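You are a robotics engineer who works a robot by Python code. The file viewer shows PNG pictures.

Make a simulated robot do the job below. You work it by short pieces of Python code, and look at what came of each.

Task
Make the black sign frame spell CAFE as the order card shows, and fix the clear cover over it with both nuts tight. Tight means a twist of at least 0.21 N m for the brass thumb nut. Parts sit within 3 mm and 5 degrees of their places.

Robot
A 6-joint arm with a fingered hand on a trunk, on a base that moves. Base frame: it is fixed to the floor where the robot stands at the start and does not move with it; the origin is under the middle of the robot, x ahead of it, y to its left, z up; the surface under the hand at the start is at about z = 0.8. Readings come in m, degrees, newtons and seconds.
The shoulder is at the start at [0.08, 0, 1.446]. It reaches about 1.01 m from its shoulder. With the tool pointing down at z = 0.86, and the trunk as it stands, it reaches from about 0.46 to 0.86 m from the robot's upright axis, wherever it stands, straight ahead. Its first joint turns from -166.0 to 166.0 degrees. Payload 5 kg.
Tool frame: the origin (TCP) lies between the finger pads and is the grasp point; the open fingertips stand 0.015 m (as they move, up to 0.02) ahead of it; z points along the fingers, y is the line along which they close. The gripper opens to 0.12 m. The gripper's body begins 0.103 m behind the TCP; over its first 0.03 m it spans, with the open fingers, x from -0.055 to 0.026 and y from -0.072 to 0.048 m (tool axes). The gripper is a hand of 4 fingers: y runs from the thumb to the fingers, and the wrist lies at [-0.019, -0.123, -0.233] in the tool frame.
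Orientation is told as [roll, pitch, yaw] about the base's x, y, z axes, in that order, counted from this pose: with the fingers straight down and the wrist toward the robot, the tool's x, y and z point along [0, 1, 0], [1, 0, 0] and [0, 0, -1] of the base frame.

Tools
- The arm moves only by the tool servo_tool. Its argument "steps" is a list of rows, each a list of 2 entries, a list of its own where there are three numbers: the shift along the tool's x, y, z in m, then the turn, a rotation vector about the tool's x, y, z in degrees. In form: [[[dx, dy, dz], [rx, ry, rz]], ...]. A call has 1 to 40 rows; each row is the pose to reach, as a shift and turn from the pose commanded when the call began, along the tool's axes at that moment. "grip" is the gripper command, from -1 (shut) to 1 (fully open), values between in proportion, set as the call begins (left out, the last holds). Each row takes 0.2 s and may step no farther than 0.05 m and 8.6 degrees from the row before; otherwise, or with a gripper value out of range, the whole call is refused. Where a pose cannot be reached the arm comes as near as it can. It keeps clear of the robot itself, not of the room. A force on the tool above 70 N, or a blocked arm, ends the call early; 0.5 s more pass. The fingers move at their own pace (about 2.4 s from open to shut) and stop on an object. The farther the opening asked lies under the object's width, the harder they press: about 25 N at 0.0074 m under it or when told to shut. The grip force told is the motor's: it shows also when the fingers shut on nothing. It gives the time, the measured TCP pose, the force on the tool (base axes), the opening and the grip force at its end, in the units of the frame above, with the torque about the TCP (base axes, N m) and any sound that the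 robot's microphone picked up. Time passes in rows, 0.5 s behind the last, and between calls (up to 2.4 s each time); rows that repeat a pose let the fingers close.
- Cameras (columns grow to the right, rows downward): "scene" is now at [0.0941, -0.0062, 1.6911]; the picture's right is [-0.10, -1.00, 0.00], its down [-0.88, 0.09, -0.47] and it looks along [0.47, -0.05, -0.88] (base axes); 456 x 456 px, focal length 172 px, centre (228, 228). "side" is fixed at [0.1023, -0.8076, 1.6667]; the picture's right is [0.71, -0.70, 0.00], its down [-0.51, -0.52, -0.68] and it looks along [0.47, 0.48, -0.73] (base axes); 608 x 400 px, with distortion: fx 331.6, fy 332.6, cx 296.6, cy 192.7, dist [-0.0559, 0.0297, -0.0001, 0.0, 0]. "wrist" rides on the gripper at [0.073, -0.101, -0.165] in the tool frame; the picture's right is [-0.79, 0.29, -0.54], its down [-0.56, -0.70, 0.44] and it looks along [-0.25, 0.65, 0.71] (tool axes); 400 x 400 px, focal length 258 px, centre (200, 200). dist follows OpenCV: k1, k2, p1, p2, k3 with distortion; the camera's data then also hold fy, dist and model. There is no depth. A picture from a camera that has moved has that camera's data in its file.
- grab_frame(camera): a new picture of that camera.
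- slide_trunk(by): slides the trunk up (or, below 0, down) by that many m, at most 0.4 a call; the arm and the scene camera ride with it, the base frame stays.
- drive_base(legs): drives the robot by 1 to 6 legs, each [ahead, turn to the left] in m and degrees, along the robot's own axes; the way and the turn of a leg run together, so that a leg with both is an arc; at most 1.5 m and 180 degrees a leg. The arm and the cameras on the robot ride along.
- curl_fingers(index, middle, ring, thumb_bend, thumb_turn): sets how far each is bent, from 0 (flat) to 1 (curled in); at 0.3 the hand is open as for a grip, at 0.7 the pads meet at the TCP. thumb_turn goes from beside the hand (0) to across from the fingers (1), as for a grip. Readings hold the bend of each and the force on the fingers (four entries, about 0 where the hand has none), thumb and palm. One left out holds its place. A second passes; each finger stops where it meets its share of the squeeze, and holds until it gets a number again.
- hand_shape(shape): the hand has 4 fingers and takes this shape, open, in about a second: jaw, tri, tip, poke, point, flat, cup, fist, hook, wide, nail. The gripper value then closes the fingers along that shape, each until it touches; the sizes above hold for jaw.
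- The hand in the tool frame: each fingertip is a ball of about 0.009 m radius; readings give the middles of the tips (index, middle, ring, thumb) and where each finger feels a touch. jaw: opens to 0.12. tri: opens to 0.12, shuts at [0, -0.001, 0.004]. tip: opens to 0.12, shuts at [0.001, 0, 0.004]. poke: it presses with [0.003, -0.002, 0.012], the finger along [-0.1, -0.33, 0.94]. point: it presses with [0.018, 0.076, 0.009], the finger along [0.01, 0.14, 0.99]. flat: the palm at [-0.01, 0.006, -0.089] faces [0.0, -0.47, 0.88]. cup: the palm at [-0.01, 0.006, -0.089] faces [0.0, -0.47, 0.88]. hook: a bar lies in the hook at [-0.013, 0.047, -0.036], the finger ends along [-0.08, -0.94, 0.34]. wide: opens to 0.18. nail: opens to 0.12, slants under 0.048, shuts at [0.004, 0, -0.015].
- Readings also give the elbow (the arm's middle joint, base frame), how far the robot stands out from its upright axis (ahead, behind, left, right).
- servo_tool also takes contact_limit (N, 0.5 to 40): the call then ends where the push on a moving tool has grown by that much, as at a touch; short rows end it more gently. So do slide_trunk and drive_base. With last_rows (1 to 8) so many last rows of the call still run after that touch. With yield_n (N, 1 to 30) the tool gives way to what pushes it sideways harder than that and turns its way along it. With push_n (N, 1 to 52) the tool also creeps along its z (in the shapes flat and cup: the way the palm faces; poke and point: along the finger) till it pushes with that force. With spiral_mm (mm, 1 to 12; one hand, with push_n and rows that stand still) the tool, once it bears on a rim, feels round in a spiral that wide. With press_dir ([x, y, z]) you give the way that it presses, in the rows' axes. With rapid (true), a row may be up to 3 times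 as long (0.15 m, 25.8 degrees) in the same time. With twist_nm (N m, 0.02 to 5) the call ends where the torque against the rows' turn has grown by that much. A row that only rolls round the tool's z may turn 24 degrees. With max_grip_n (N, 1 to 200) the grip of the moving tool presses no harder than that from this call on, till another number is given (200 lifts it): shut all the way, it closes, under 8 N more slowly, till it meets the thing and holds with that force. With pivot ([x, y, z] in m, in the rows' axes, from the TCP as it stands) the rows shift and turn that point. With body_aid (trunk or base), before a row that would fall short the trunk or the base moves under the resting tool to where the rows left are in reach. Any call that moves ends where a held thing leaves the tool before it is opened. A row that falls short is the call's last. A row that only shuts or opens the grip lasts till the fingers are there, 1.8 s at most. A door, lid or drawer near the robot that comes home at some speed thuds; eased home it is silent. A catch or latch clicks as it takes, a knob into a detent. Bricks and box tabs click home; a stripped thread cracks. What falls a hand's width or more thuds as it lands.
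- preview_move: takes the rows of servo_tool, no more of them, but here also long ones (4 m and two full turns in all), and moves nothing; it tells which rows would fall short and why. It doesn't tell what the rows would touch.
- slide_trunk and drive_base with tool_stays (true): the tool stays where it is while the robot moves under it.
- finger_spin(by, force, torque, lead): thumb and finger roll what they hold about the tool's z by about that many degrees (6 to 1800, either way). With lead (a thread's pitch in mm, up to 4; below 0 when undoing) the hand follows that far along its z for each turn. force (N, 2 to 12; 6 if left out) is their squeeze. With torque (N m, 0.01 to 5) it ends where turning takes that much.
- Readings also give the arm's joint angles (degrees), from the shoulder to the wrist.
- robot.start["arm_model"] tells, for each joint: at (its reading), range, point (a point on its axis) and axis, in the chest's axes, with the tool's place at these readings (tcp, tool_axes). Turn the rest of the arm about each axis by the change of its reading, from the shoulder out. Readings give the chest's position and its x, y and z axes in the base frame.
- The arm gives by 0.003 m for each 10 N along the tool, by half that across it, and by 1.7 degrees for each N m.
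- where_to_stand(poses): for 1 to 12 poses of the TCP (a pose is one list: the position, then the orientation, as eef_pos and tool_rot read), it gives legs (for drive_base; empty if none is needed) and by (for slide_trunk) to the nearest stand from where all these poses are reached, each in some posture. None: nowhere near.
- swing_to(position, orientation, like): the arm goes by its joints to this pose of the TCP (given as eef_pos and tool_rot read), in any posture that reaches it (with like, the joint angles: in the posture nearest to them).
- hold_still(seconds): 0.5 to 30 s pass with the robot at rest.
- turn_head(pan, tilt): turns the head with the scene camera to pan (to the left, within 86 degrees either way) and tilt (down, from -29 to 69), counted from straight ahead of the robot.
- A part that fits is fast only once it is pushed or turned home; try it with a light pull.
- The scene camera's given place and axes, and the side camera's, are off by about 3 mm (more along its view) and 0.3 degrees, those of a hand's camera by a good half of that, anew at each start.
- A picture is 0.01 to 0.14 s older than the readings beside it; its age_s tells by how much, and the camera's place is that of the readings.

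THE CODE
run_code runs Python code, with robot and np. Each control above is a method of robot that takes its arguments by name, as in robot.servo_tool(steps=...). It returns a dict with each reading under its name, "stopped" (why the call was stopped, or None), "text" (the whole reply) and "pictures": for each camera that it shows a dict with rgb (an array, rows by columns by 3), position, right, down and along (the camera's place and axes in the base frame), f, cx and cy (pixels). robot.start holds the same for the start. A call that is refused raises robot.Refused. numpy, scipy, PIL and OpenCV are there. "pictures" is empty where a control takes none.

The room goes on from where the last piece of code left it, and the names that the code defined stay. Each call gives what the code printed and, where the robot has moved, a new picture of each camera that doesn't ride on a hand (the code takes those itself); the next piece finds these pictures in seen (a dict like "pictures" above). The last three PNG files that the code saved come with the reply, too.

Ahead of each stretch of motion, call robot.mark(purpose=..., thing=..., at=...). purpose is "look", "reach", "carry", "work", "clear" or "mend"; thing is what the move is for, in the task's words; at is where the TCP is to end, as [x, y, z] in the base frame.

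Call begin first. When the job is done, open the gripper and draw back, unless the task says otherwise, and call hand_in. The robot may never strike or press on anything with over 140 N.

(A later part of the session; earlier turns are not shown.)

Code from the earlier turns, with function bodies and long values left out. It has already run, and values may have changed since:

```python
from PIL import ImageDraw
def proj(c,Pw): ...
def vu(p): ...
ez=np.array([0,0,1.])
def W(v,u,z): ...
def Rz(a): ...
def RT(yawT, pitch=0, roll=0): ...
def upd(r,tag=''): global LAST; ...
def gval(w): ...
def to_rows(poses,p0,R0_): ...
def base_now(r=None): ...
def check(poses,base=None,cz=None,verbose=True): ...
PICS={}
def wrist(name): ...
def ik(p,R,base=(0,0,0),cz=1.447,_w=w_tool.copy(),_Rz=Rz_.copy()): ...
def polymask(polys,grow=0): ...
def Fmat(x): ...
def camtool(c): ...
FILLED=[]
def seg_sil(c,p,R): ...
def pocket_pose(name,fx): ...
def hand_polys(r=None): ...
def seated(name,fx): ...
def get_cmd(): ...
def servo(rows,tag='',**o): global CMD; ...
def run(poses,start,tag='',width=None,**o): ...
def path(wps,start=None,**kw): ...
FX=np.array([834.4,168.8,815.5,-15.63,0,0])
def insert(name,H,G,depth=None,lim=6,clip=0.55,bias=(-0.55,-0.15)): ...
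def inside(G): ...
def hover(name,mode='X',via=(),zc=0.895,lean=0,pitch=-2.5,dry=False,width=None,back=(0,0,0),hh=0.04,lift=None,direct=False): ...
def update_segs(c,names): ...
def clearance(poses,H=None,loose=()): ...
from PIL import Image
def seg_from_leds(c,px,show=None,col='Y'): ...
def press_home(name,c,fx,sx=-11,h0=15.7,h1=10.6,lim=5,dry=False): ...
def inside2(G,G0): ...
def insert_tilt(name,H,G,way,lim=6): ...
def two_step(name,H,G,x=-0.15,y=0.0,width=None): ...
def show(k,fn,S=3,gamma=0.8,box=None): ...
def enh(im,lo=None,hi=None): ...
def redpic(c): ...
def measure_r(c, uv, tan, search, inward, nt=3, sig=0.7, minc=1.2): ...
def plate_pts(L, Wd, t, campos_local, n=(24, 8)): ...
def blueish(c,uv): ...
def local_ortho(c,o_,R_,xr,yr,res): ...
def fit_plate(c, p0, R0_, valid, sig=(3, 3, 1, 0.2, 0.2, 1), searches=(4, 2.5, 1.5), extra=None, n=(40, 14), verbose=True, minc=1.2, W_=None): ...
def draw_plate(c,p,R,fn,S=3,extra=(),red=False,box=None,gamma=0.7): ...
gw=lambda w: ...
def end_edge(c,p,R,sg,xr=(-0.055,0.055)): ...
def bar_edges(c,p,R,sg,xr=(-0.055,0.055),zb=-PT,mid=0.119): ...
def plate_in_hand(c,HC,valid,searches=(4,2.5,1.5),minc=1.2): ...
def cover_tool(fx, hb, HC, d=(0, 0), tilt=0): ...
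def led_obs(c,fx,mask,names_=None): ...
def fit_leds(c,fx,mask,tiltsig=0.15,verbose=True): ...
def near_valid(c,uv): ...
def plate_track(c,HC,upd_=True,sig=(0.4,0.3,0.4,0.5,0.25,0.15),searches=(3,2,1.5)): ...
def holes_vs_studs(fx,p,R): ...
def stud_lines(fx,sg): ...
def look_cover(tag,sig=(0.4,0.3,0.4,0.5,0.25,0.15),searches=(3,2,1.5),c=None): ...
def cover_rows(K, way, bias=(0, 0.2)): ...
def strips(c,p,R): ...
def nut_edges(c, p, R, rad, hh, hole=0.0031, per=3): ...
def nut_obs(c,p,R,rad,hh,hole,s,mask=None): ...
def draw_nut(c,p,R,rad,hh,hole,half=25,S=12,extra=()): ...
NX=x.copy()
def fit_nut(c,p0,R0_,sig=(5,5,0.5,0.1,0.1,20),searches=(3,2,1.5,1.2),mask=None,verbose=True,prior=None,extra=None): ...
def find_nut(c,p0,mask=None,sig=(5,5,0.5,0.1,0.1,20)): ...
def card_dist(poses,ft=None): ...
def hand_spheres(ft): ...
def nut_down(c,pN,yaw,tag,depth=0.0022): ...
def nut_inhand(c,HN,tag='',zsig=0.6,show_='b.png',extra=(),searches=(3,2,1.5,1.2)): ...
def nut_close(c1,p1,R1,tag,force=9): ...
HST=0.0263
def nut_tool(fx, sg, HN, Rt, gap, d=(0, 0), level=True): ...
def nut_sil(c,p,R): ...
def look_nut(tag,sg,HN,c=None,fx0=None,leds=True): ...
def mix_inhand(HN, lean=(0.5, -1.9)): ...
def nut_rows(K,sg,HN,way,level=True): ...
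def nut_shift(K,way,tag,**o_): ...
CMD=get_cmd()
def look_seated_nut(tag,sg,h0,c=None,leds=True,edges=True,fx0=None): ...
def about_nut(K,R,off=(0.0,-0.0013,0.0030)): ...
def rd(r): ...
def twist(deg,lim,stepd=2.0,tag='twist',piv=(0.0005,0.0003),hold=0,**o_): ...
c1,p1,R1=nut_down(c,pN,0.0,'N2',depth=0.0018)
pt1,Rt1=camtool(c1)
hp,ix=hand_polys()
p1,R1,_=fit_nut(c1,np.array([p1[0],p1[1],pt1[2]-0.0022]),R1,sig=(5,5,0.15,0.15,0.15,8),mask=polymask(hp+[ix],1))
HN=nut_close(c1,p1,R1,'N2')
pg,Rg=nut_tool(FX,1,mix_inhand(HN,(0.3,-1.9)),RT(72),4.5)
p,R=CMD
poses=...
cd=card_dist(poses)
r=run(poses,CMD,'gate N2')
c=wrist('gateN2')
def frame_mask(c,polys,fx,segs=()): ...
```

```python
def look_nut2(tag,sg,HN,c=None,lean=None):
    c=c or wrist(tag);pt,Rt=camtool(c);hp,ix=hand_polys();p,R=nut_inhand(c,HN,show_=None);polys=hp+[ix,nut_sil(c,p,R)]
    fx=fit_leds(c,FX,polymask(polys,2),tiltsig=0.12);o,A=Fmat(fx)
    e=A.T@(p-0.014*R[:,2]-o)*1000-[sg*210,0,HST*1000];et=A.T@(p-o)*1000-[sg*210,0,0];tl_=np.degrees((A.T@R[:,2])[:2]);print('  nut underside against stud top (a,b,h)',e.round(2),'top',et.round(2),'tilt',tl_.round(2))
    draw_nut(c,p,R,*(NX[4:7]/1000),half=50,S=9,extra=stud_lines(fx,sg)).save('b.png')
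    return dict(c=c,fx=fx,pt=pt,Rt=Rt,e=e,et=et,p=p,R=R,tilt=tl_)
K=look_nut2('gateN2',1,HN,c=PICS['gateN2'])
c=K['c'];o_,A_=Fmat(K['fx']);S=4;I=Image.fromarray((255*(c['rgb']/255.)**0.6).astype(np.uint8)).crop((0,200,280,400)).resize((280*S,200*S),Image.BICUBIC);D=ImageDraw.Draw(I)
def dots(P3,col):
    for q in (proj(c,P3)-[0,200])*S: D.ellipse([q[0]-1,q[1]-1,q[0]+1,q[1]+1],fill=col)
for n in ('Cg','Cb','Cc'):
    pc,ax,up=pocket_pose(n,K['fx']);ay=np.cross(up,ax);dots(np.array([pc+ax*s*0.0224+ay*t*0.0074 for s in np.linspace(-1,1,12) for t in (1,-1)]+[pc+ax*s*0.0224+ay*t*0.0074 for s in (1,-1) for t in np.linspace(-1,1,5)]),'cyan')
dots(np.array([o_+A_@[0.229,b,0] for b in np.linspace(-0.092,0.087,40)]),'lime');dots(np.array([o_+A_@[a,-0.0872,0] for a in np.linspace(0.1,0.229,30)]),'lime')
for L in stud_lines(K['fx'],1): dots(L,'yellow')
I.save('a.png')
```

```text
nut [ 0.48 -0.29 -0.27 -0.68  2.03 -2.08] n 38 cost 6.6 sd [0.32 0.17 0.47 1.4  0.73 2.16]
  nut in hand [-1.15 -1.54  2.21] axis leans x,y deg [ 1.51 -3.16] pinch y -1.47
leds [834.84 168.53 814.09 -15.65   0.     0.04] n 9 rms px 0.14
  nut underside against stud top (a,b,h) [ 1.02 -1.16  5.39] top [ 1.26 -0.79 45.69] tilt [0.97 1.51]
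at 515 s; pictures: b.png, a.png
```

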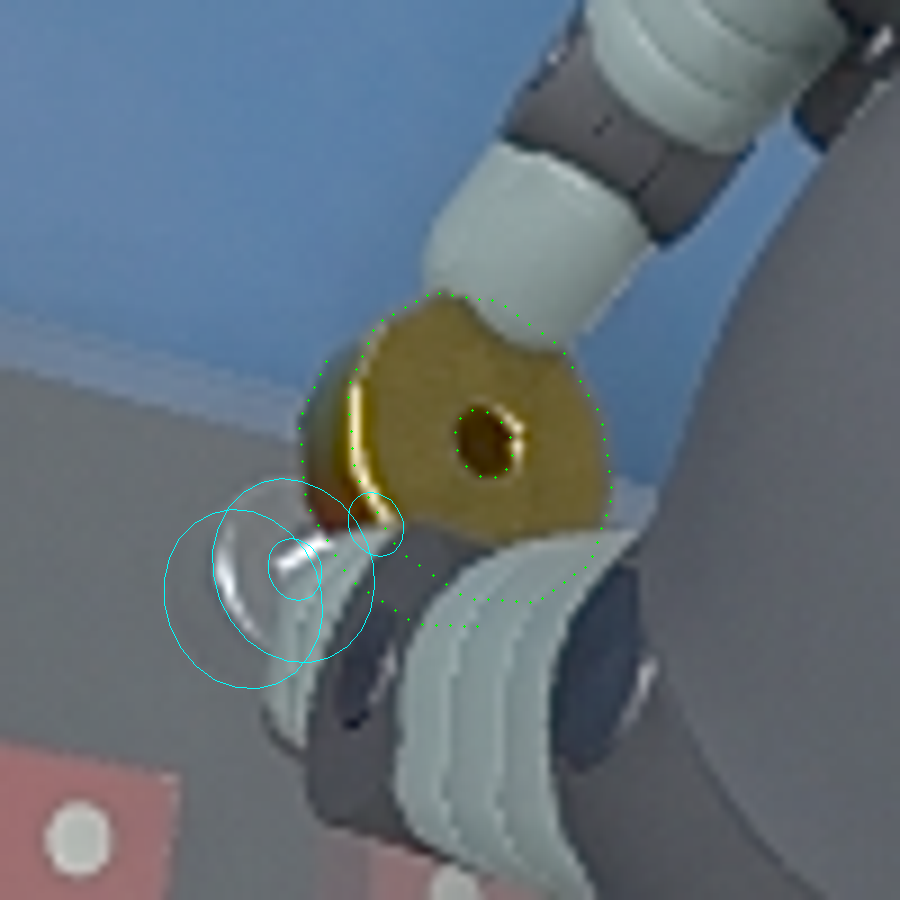

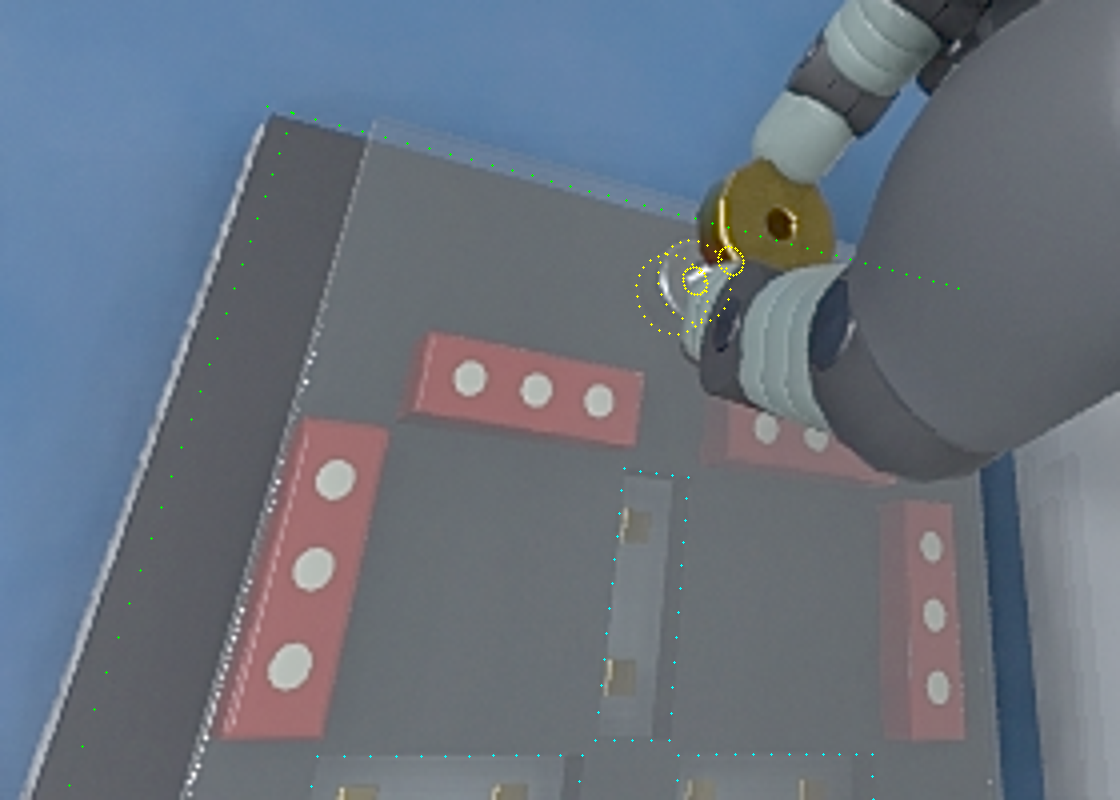

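```python
import inspect
r=nut_shift(K,[(-1.05,1.0,-2.0),(-1.1,1.05,-4.0),(-1.1,1.05,-4.0)],'centreN2',contact_limit=3)
K=look_nut2('centreN2',1,HN)
```

```text
t 515.9 vu [0.7638 0.5926] z 0.8591 rot [-0.4, -1.8, 56.7] F [0.7, -0.2, -0.2] w 0.0222 gf 9.4 stop None snd []
   meas-cmd mm [ 1.4 -0.7  0.4] joints [ 0.02  0.16  0.   -0.16 -0.17  0.12  0.14]
   [0.01, 0.0, -0.02] [8.1, 0.0, 0.0, 0.0, 8.1, 0.0] [[0.0017, 0.0117, 0.0048], None, None, [0.0015, -0.0143, 0.0031]] None
nut [ 0.39 -0.33 -0.14 -0.93  1.9  -3.05] n 38 cost 6.9 sd [0.32 0.17 0.47 1.4  0.74 2.17]
  nut in hand [-1.08 -1.62  2.08] axis leans x,y deg [ 1.28 -3.29] pinch y -1.68
leds [833.76 168.52 814.32 -15.42   0.     0.03] n 9 rms px 0.16
  nut underside against stud top (a,b,h) [-0.46  0.65  1.5 ] top [-0.17  0.97 41.79] tilt [1.19 1.32]
at 516 s; pictures: scene, side, b.png
```

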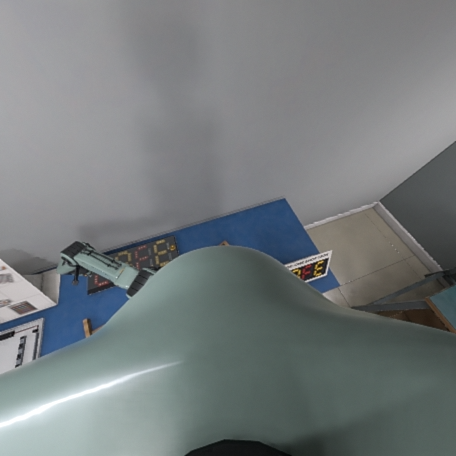

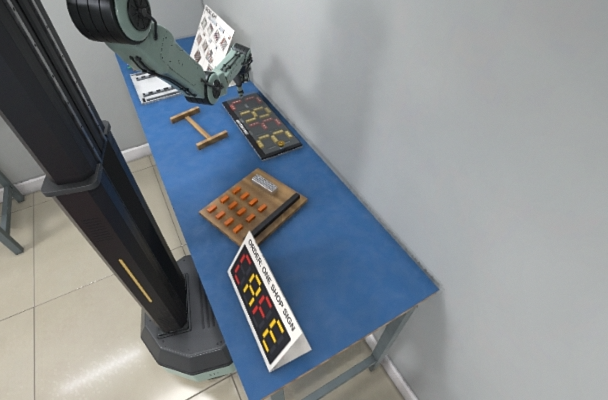

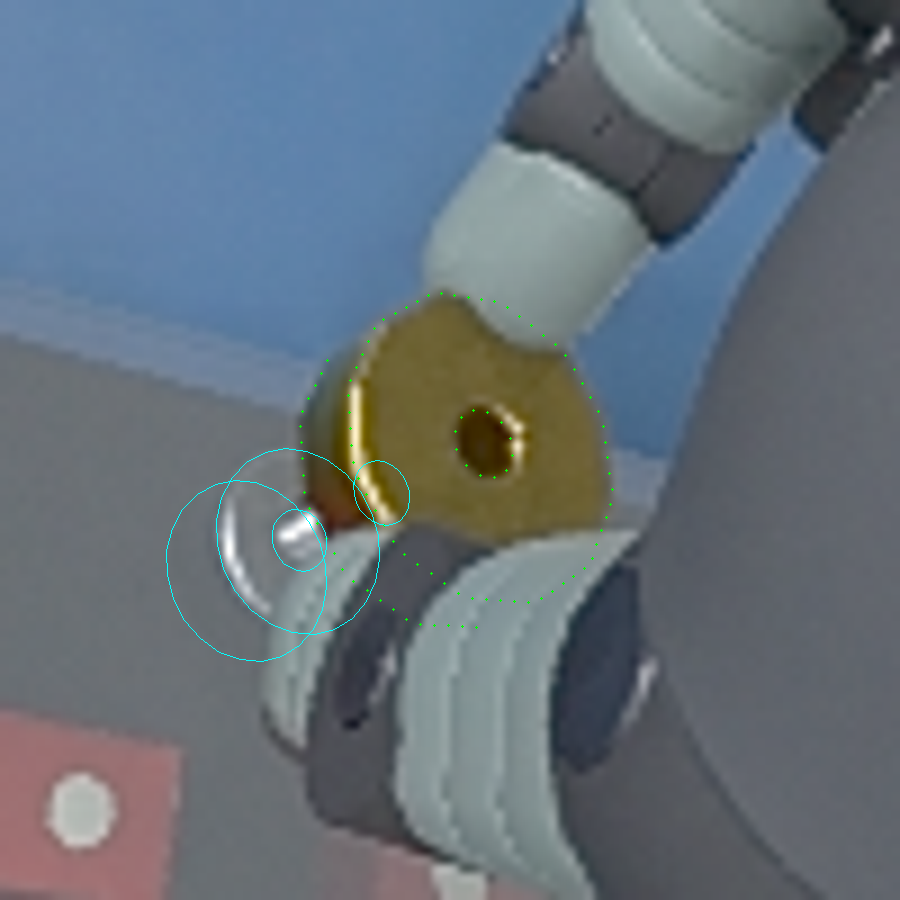

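```python
r=nut_shift(K,[(0.3,-0.6,-0.6),(0.3,-0.6,-2),(0.3,-0.6,-3.5),(0.3,-0.6,-5),(0.3,-0.6,-6.5),(0.3,-0.6,-8),(0.3,-0.6,-9.5),(0.3,-0.6,-10.3)],'lowerN2',contact_limit=3)
K=look_nut2('lowerN2',1,HN)
```

```text
t 518.2 vu [0.7613 0.593 ] z 0.8498 rot [-0.5, -1.8, 56.7] F [0.6, -0.5, 1.0] w 0.0223 gf 9.3 stop stopped in row 8: the force on the tool changed by as much as was asked; the commanded pose now lies on the row's line, as far along as the tool got snd []
   meas-cmd mm [-0.6  0.2 -0.3] joints [-0.03  0.02  0.   -0.08 -0.34  0.06  0.27]
   [0.01, 0.05, -0.02] [8.5, 0.0, 0.0, 0.0, 9.2, 0.0] [[0.0008, 0.0123, 0.0034], None, None, [0.0023, -0.0141, 0.0036]] None
nut [ 0.7  -0.51 -0.13 -2.09  0.29 -4.15] n 37 cost 5.1 sd [0.32 0.17 0.47 1.36 0.79 2.13]
  nut in hand [-1.44 -1.6   2.07] axis leans x,y deg [-0.7  -3.45] pinch y -1.63
leds [835.33 168.36 815.56 -15.49   0.     0.03] n 9 rms px 0.12
  nut underside against stud top (a,b,h) [-0.47  0.36 -7.2 ] top [-0.03  0.21 33.09] tilt [ 1.81 -0.65]
at 518 s; pictures: scene, side, b.png
```

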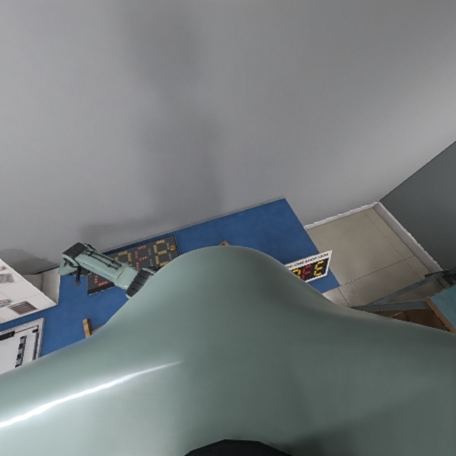

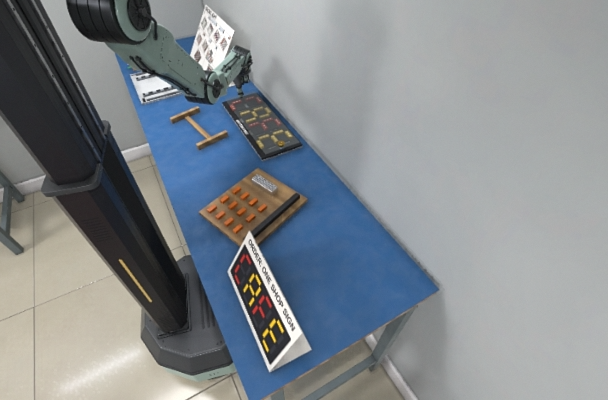

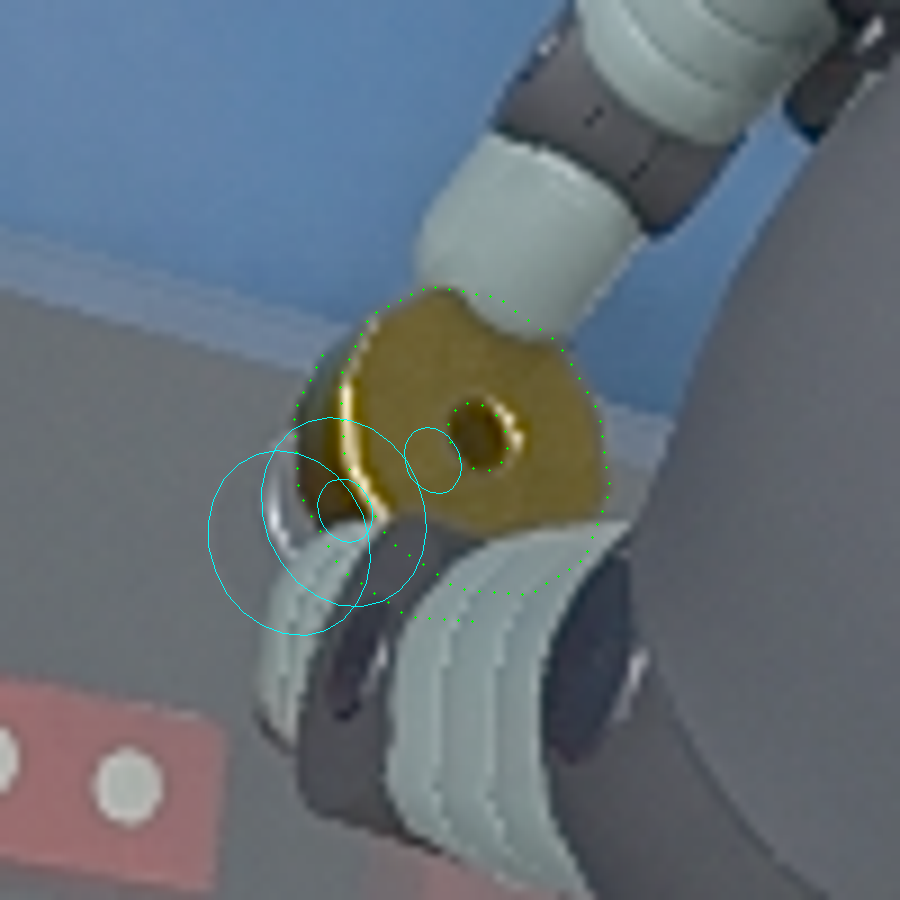

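```python
robot.mark(purpose='work',thing='brass thumb nut (left stud)',at=[0.8905,0.372,0.847])
r=upd(robot.finger_spin(by=360,force=6,torque=0.07,lead=1.0),'spin N2');CMD=get_cmd()
print(r['stopped'],r['eef_pos'],r['tool_rot'],r['force'],r['torque'],r['gripper_width'],r['text'][-120:]);rd(r)
K=look_seated_nut('spinN2',1,31.2,edges=False)
```

```text
None [0.8898, 0.3736, 0.8501] [-0.4, -1.8, 56.7] [-0.2, -1.0, 0.4] [0.02, 0.01, 0.0] 0.0233 , 0.0], [0.4904, 0.8715, -0.0002], [0.0001, 0.0001, 1.0]]
head pan, tilt: [-5.6, 62.0]
fingers rolled: 361.0
strokes: 10
  tips [0.011, 0.0211, 0.0046] [-0.0085, -0.0229, 0.0039] touch [None, None, None, [-0.0053, -0.0144, 0.0045]] forces [0.0, 0.1, 0.0, 0.0, 0.5, 0.0] torque [0.02, 0.01, 0.0] {}
leds [834.91 168.01 815.99 -15.56  -0.01   0.02] n 9 rms px 0.15
  nut top (a,b,h) [ 0.02  0.07 31.61] tilt [ 0.7 -0.2] corner yaw 11.0 cost 0.11 in tool [-1.76 -2.18  2.35]
at 539 s; pictures: scene, side, b.png
```

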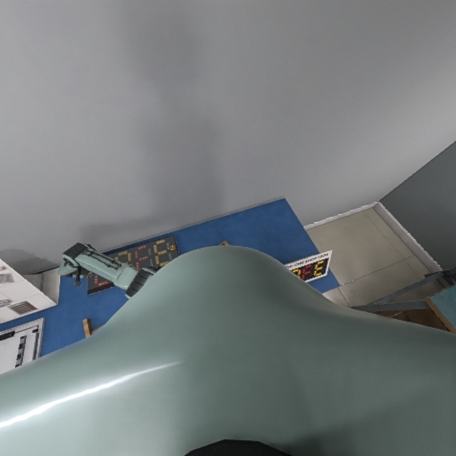

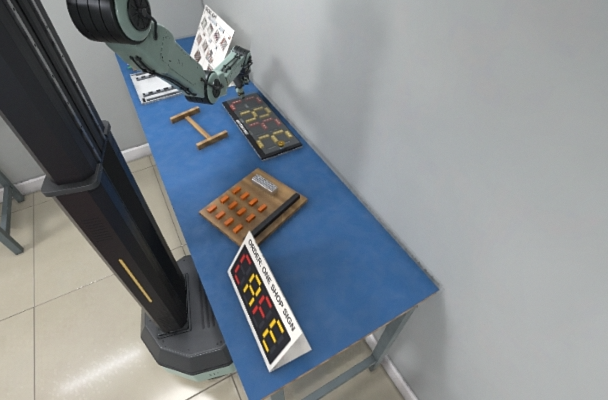

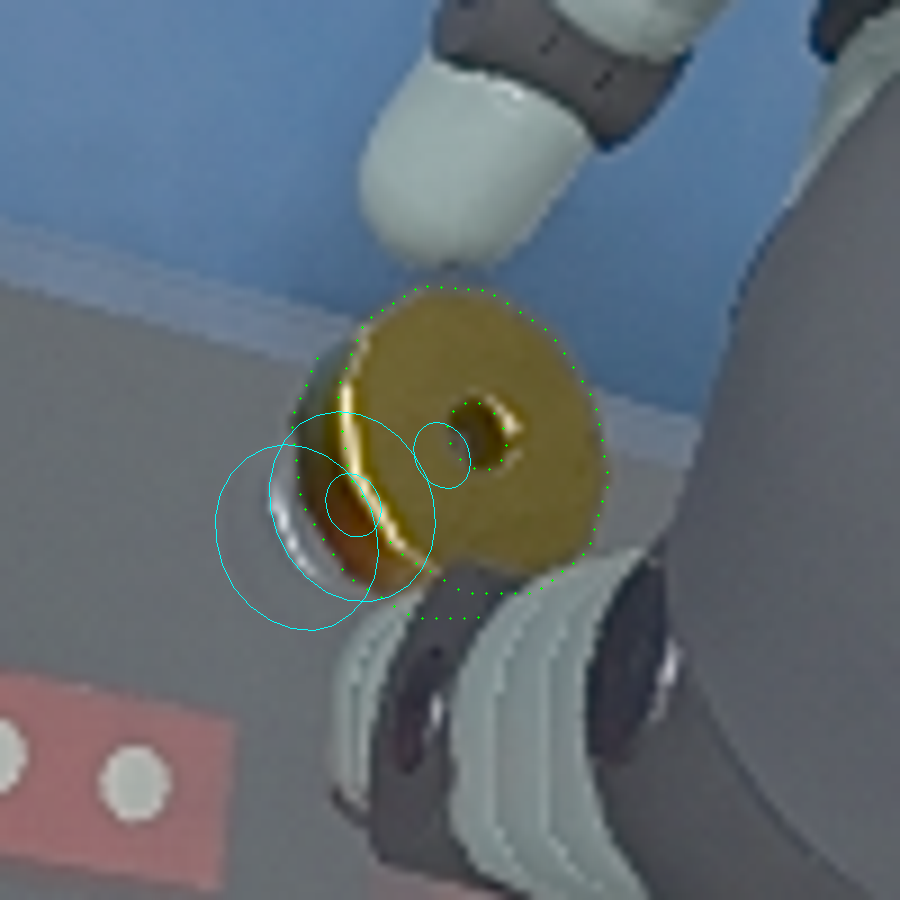

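```python
r=upd(robot.finger_spin(by=1000,force=8,torque=0.06,lead=1.0),'spin N2 b');CMD=get_cmd()
print(r['stopped'],r['time_s'],r['eef_pos'],r['tool_rot'],r['force'],r['torque'],r['gripper_width'],r['text'][-200:]);rd(r)
K=look_seated_nut('spinN2b',1,28.5,edges=False)
```

```text
the twist at the wrist rose to the torque asked for 575.2 [0.8914, 0.3722, 0.8473] [-0.5, -1.8, 56.7] [0.5, -0.4, 0.1] [-0.01, 0.0, -0.03] 0.0323 : [[0.8714, -0.4906, 0.0], [0.4906, 0.8714, -0.0001], [0.0001, 0.0001, 1.0]]
head pan, tilt: [-5.6, 62.0]
fingers rolled: 709.0
strokes: 17
stopped: the twist at the wrist rose to the torque asked for
  tips [0.0022, 0.0233, 0.0051] [-0.0002, -0.0269, 0.0032] touch None forces [0.0, 0.0, 0.1, 0.1, 0.0, 0.0] torque [-0.01, 0.0, -0.03] {'mean force': [0.15, 0.47, 0.09]}
leds [834.2  169.21 814.86 -15.62   0.     0.04] n 9 rms px 0.16
  nut top (a,b,h) [-0.13  0.13 29.11] tilt [ 0.2 -0.3] corner yaw 28.0 cost 0.08 in tool [-1.69 -2.34  3.32]
at 575 s; pictures: scene, side, b.png
```

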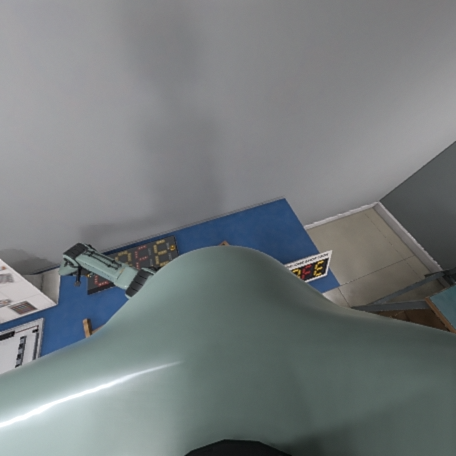

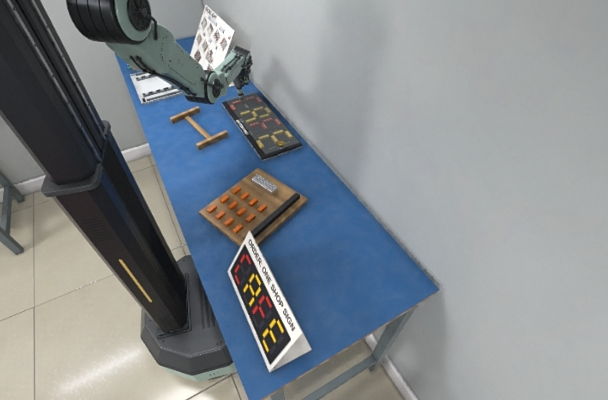

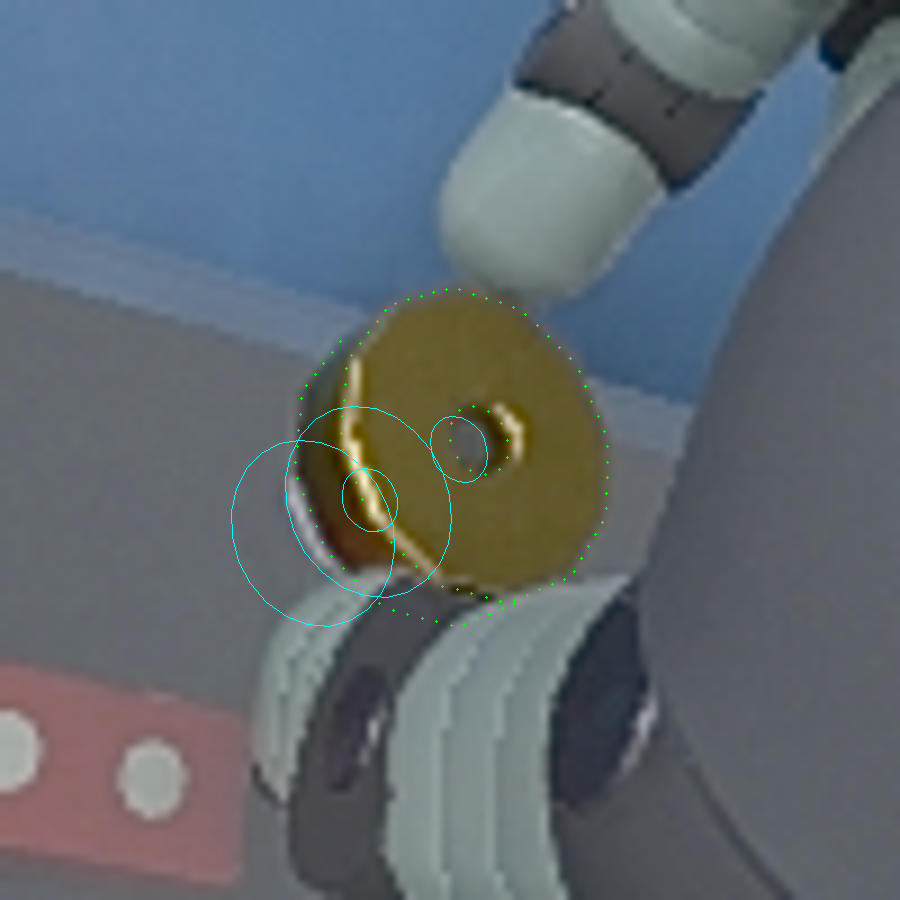

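```python
d=[-0.0014,-0.0011,0.0002]
for dy in (0,-20,-40,-60):
    q=ik(CMD[0]+CMD[1]@d,Rz(dy)@CMD[1],*base_now());print(dy,None if q is None else np.round(q[0],1))
r=servo([[d,[0.,0.,0.]]]*3,'pinch N2',grip=-1,max_grip_n=20);rd(r)
```

```text
0 [-62.   35.    0.   51.7  18.8 -51.8 -31.2]
-20 [-66.2  31.8   0.   57.4  -0.3 -50.2   0.1]
-40 [-70.6  32.5   0.   56.2 -19.1 -54.   30.8]
-60 [-74.4  37.1   0.   47.9 -32.6 -61.3  58.1]
t 576.3 vu [0.7616 0.5922] z 0.8462 rot [-0.4, -1.8, 56.7] F [-0.1, 2.6, 0.2] w 0.0236 gf 15.8 stop None snd []
   meas-cmd mm [-0.9  1.  -0.9] joints [-0.14  0.08  0.   -0.39 -0.29  0.28  0.29]
  tips [0.0012, 0.0192, 0.0048] [0.0007, -0.0212, 0.0031] touch [[0.0001, 0.0141, 0.0048], None, None, [-0.0003, -0.0153, 0.0042]] forces [18.6, 0.1, 0.0, 0.0, 17.8, 0.0] torque [0.01, -0.01, 0.02] {'mean force': [-0.55, 1.33, 1.22]}
at 576 s; pictures: scene, side
```

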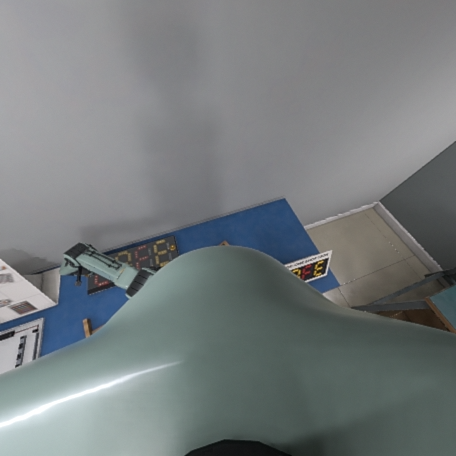

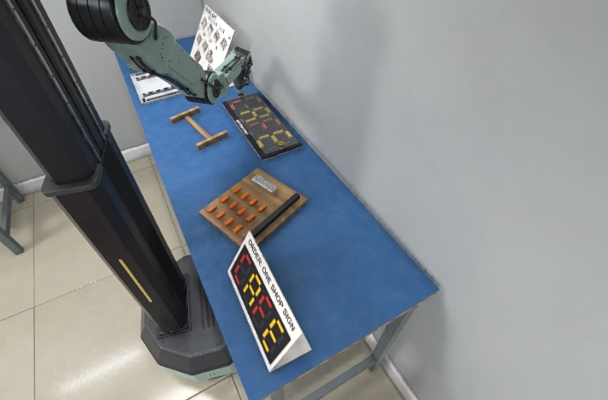

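```python
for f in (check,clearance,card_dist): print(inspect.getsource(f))
ps=[(CMD[0],Rz(-a)@CMD[1]) for a in range(4,61,4)]
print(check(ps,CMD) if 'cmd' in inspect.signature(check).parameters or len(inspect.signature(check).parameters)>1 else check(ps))
```

```text
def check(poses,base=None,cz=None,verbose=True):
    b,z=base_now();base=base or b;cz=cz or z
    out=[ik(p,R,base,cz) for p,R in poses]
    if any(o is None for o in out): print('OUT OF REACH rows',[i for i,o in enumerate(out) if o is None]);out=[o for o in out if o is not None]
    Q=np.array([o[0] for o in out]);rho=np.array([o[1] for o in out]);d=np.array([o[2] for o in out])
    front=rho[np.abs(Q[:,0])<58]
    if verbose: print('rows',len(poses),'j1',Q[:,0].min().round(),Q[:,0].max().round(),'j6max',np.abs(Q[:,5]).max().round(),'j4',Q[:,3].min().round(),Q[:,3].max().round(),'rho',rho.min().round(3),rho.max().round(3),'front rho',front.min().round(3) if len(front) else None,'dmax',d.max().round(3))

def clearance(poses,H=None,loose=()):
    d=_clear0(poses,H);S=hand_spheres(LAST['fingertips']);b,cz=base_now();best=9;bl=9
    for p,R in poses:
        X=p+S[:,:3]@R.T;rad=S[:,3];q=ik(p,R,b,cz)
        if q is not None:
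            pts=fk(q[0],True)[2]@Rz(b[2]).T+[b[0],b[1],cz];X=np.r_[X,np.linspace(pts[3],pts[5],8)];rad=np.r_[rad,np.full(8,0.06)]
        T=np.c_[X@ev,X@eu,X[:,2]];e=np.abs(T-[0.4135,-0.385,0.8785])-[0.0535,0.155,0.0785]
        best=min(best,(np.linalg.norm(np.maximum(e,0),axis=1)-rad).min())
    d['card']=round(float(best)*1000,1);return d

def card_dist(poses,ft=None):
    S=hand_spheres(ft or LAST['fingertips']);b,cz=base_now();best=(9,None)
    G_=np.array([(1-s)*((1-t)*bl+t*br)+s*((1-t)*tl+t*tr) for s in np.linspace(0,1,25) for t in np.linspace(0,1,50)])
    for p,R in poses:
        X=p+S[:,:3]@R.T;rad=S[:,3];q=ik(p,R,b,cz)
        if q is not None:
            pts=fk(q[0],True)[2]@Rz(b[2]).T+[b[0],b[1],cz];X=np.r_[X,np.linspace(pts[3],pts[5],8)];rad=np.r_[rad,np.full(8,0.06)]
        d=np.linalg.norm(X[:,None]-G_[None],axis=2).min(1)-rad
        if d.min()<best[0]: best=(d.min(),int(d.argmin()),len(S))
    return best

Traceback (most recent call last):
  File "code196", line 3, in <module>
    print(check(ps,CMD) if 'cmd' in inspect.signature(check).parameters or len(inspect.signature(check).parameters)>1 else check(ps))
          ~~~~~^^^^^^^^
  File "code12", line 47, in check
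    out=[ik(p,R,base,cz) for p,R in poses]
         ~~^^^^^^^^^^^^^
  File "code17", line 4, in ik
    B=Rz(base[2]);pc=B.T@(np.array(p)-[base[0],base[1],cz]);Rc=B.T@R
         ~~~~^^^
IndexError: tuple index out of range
at 576 s; pictures: none, as the robot has not moved
```

```python
check(ps);print(card_dist(ps))
```

```text
rows 15 j1 -74.0 -63.0 j6max 61.0 j4 48.0 58.0 rho 0.586 0.612 front rho None dmax 0.715
(np.float64(0.41631971765457226), 35, 35)
at 576 s; pictures: none, as the robot has not moved
```

```python
r=twist(54,0.26,hold=2,tag='twist N2')
K=look_seated_nut('twistN2',1,28.8,edges=False)
```

```text
t 582.5 vu [0.7636 0.5931] z 0.8455 rot [-0.1, -2.0, 19.4] F [0.5, -0.5, 0.7] w 0.0214 gf 19.7 stop stopped in row 20: the torque grew by the amount asked; the commanded pose is now the measured one snd []
   meas-cmd mm [ 1.1  0.9 -1.6] joints [ 0.16  0.05  0.   -0.29  0.22  0.31 -0.41]
  tips [0.0012, 0.0181, 0.005] [0.0007, -0.0212, 0.0031] touch [[0.0009, 0.0125, 0.004], None, None, [0.0017, -0.0139, 0.0027]] forces [19.4, 0.1, 0.0, 0.1, 19.6, 0.0] torque [0.01, 0.0, 0.26] {}
leds [833.96 169.02 815.6  -15.63   0.     0.  ] n 7 rms px 0.12
  nut top (a,b,h) [ 0.04  0.05 28.73] tilt [ 0.1 -0.3] corner yaw 20.2 cost 0.08 in tool [-0.44 -1.57  2.53]
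at 583 s; pictures: scene, side, b.png
```

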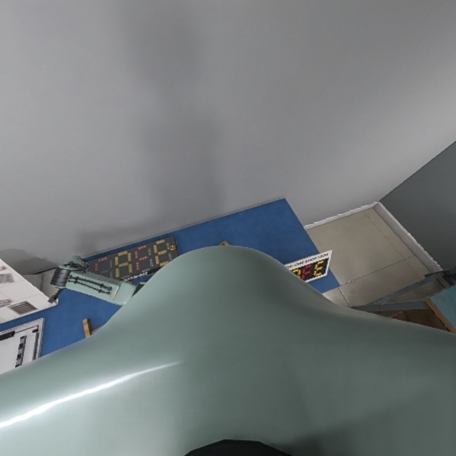

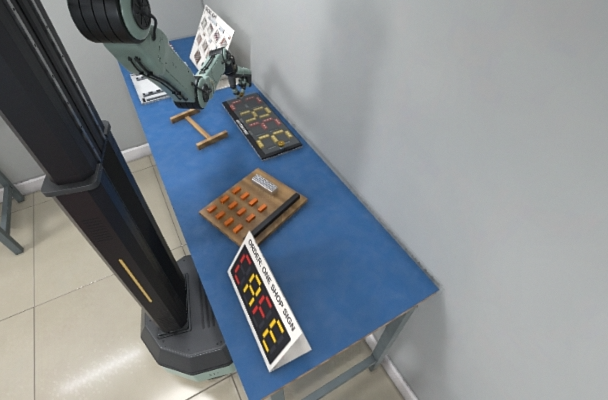

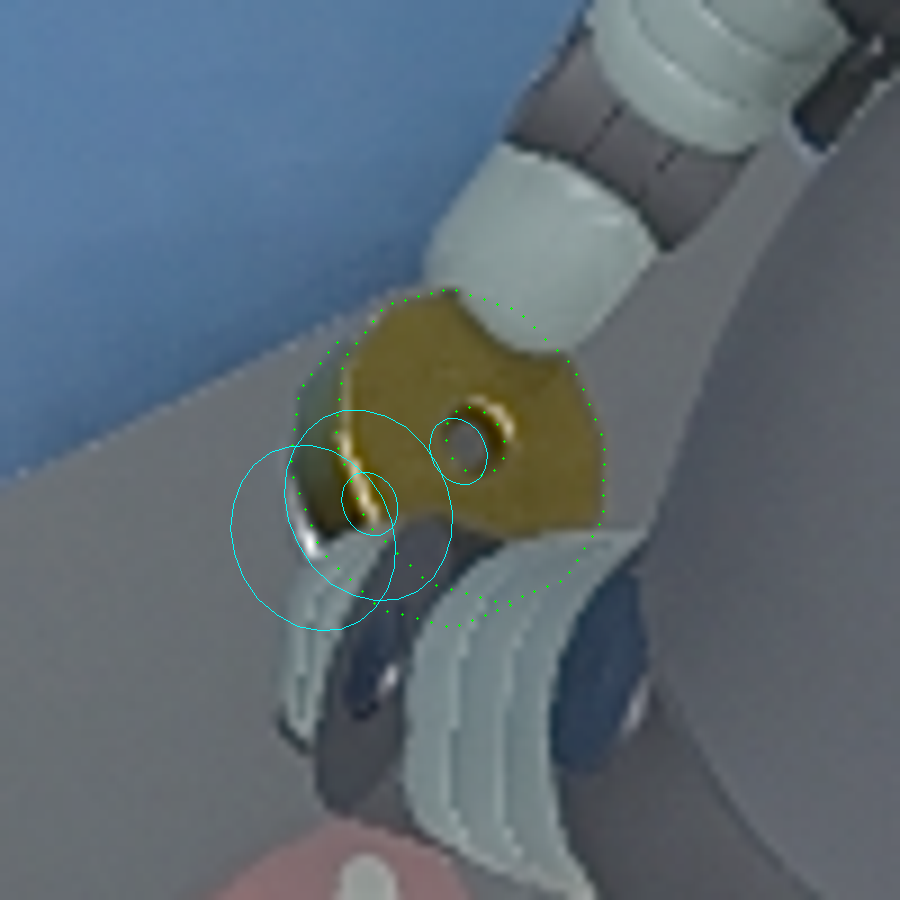

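```python
r=upd(robot.hold_still(seconds=0.5),'hold N2');rd(r);print(r['text'])
```

```text
tips [0.0012, 0.0181, 0.005] [0.0007, -0.0212, 0.0031] touch [[0.0011, 0.0121, 0.0046], None, None, [0.0022, -0.0146, 0.002]] forces [19.5, 0.0, 0.0, 0.1, 19.4, 0.1] torque [0.0, -0.02, 0.26] {'mean force': [0.55, -0.51, 0.91]}
time_s: 583.0
eef_pos: [0.8927, 0.3714, 0.8455]
tool_rot: [-0.1, -2.0, 19.4]
force: [0.3, -0.5, 0.9]
mean force: [0.55, -0.51, 0.91]
torque: [0.0, -0.02, 0.26]
gripper_width: 0.0214
grip_force: 20.3
shape: tip
bend: [0.63, 1.0, 1.0, 0.62, 1.0]
finger forces: [19.5, 0.0, 0.0, 0.1, 19.4, 0.1]
fingertips: [[0.0012, 0.0181, 0.005], [-0.0111, -0.0028, -0.0705], [-0.0331, -0.0055, -0.0782], [0.0007, -0.0212, 0.0031]]
touch: [[0.0011, 0.0121, 0.0046], -, -, [0.0022, -0.0146, 0.002]]
joint angles: [-69.9, 32.2, 0.0, 56.4, -16.6, -52.8, 27.1]
elbow: [0.5159, 0.0901, 1.1223]
trunk travel left (down, up): [-0.725, 0.115]
robot x, y, heading: [0.2579, -0.034, -29.2]
stands out: [0.421, 0.296, 0.713, 0.338]
chest position: [0.2582, -0.0348, 1.4454]
chest axes: [[0.8714, -0.4905, -0.0001], [0.4905, 0.8714, -0.0001], [0.0001, 0.0001, 1.0]]
head pan, tilt: [-5.6, 62.0]
at 583 s; pictures: scene, side
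```

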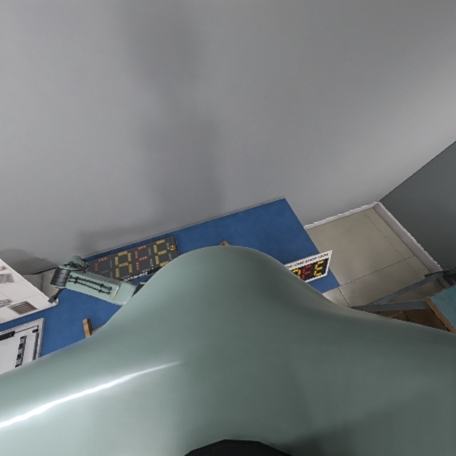

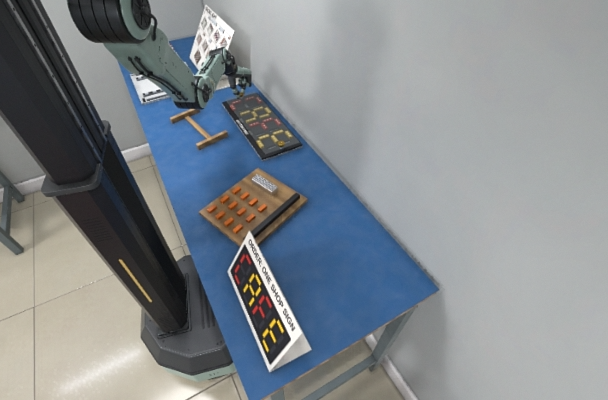

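```python
pe=W(0.62,0.55,0.97)
robot.mark(purpose='clear',thing='brass thumb nut (left stud)',at=[float(x) for x in pe])
up=-CMD[1].T@(-ez)
r=servo([[[float(x) for x in up*h],[0.,0.,0.]] for h in (0,0.001,0.007,0.018,0.032)],'release N2',grip=gval(0.044));rd(r)
K=look_seated_nut('releaseN2',1,28.7,edges=False)
```

```text
t 585.5 vu [0.7627 0.5927] z 0.8795 rot [0.0, -2.0, 18.8] F [-0.2, 0.1, 0.7] w 0.0459 gf 0.1 stop None snd []
   meas-cmd mm [0.1 0.7 0.4] joints [ 0.05 -0.03  0.    0.04 -0.08 -0.07  0.15]
  tips [-0.0002, 0.0311, 0.0043] [0.0001, -0.0321, 0.0031] touch None forces [0.1, 0.0, 0.0, 0.0, 0.0, 0.0] torque [0.04, -0.02, 0.01] {}
leds [834.83 169.   815.27 -15.58   0.01   0.01] n 9 rms px 0.11
  nut top (a,b,h) [ 0.18  0.11 29.08] tilt [-0.1  0.1] corner yaw 21.8 cost 0.17 in tool [-0.28 -1.95 35.3 ]
at 586 s; pictures: scene, side, b.png
```

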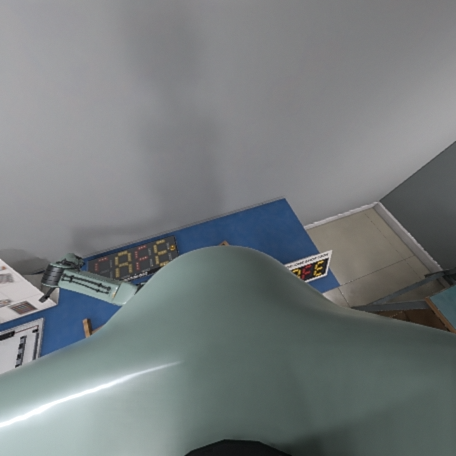

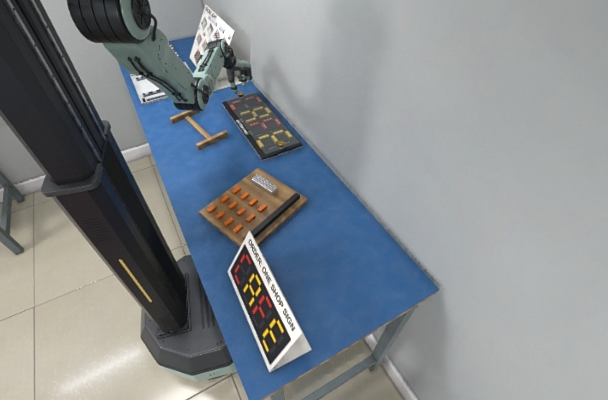

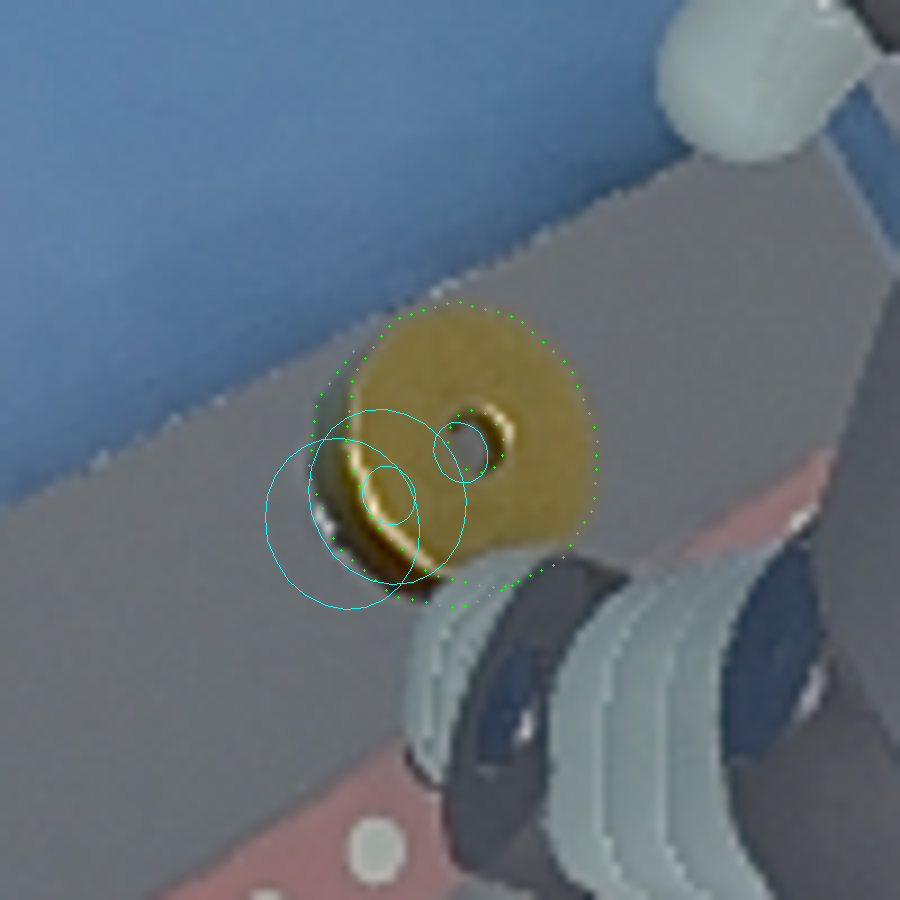

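```python
ps=path([(W(0.735,0.583,0.93),CMD[1]),(pe,CMD[1])])
print(len(ps),[np.round(np.r_[vu(p),p[2]],3) for p,_ in ps])
r=run(ps,CMD,'draw back',grip=1)
c=wrist('final');show(c,'a.png',2,1.0)
from PIL import Image
cs=robot.grab_frame(camera='side');cs=cs['pictures']['side'] if 'pictures' in cs else cs
Image.fromarray(cs['rgb']).crop((200,70,330,180)).resize((1040,880),Image.LANCZOS).save('b.png')
cc=robot.grab_frame(camera='scene');cc=cc['pictures']['scene'] if 'pictures' in cc else cc
Image.fromarray(cc['rgb']).crop((60,215,200,315)).resize((1120,800),Image.LANCZOS).save('c.png')
```

```text
8 [array([0.757, 0.59 , 0.889]), array([0.745, 0.586, 0.91 ]), array([0.719, 0.578, 0.933]), array([0.685, 0.569, 0.947]), array([0.656, 0.56 , 0.958]), array([0.635, 0.554, 0.965]), array([0.623, 0.551, 0.969]), array([0.62, 0.55, 0.97])]
rows 8 j1 -81.0 -70.0 j6max 85.0 j4 66.0 100.0 rho 0.483 0.584 front rho None dmax 0.669
t 587.5 vu [0.6184 0.5497] z 0.9694 rot [0.0, -2.0, 18.8] F [0.7, -0.3, -0.4] w 0.1079 gf 0.1 stop None snd []
   meas-cmd mm [-1.6  0.1 -0.6] joints [-0.04 -0.12  0.   -0.02 -0.15  0.11  0.23]
at 591 s; pictures: scene, side, a.png, b.png, c.png
```

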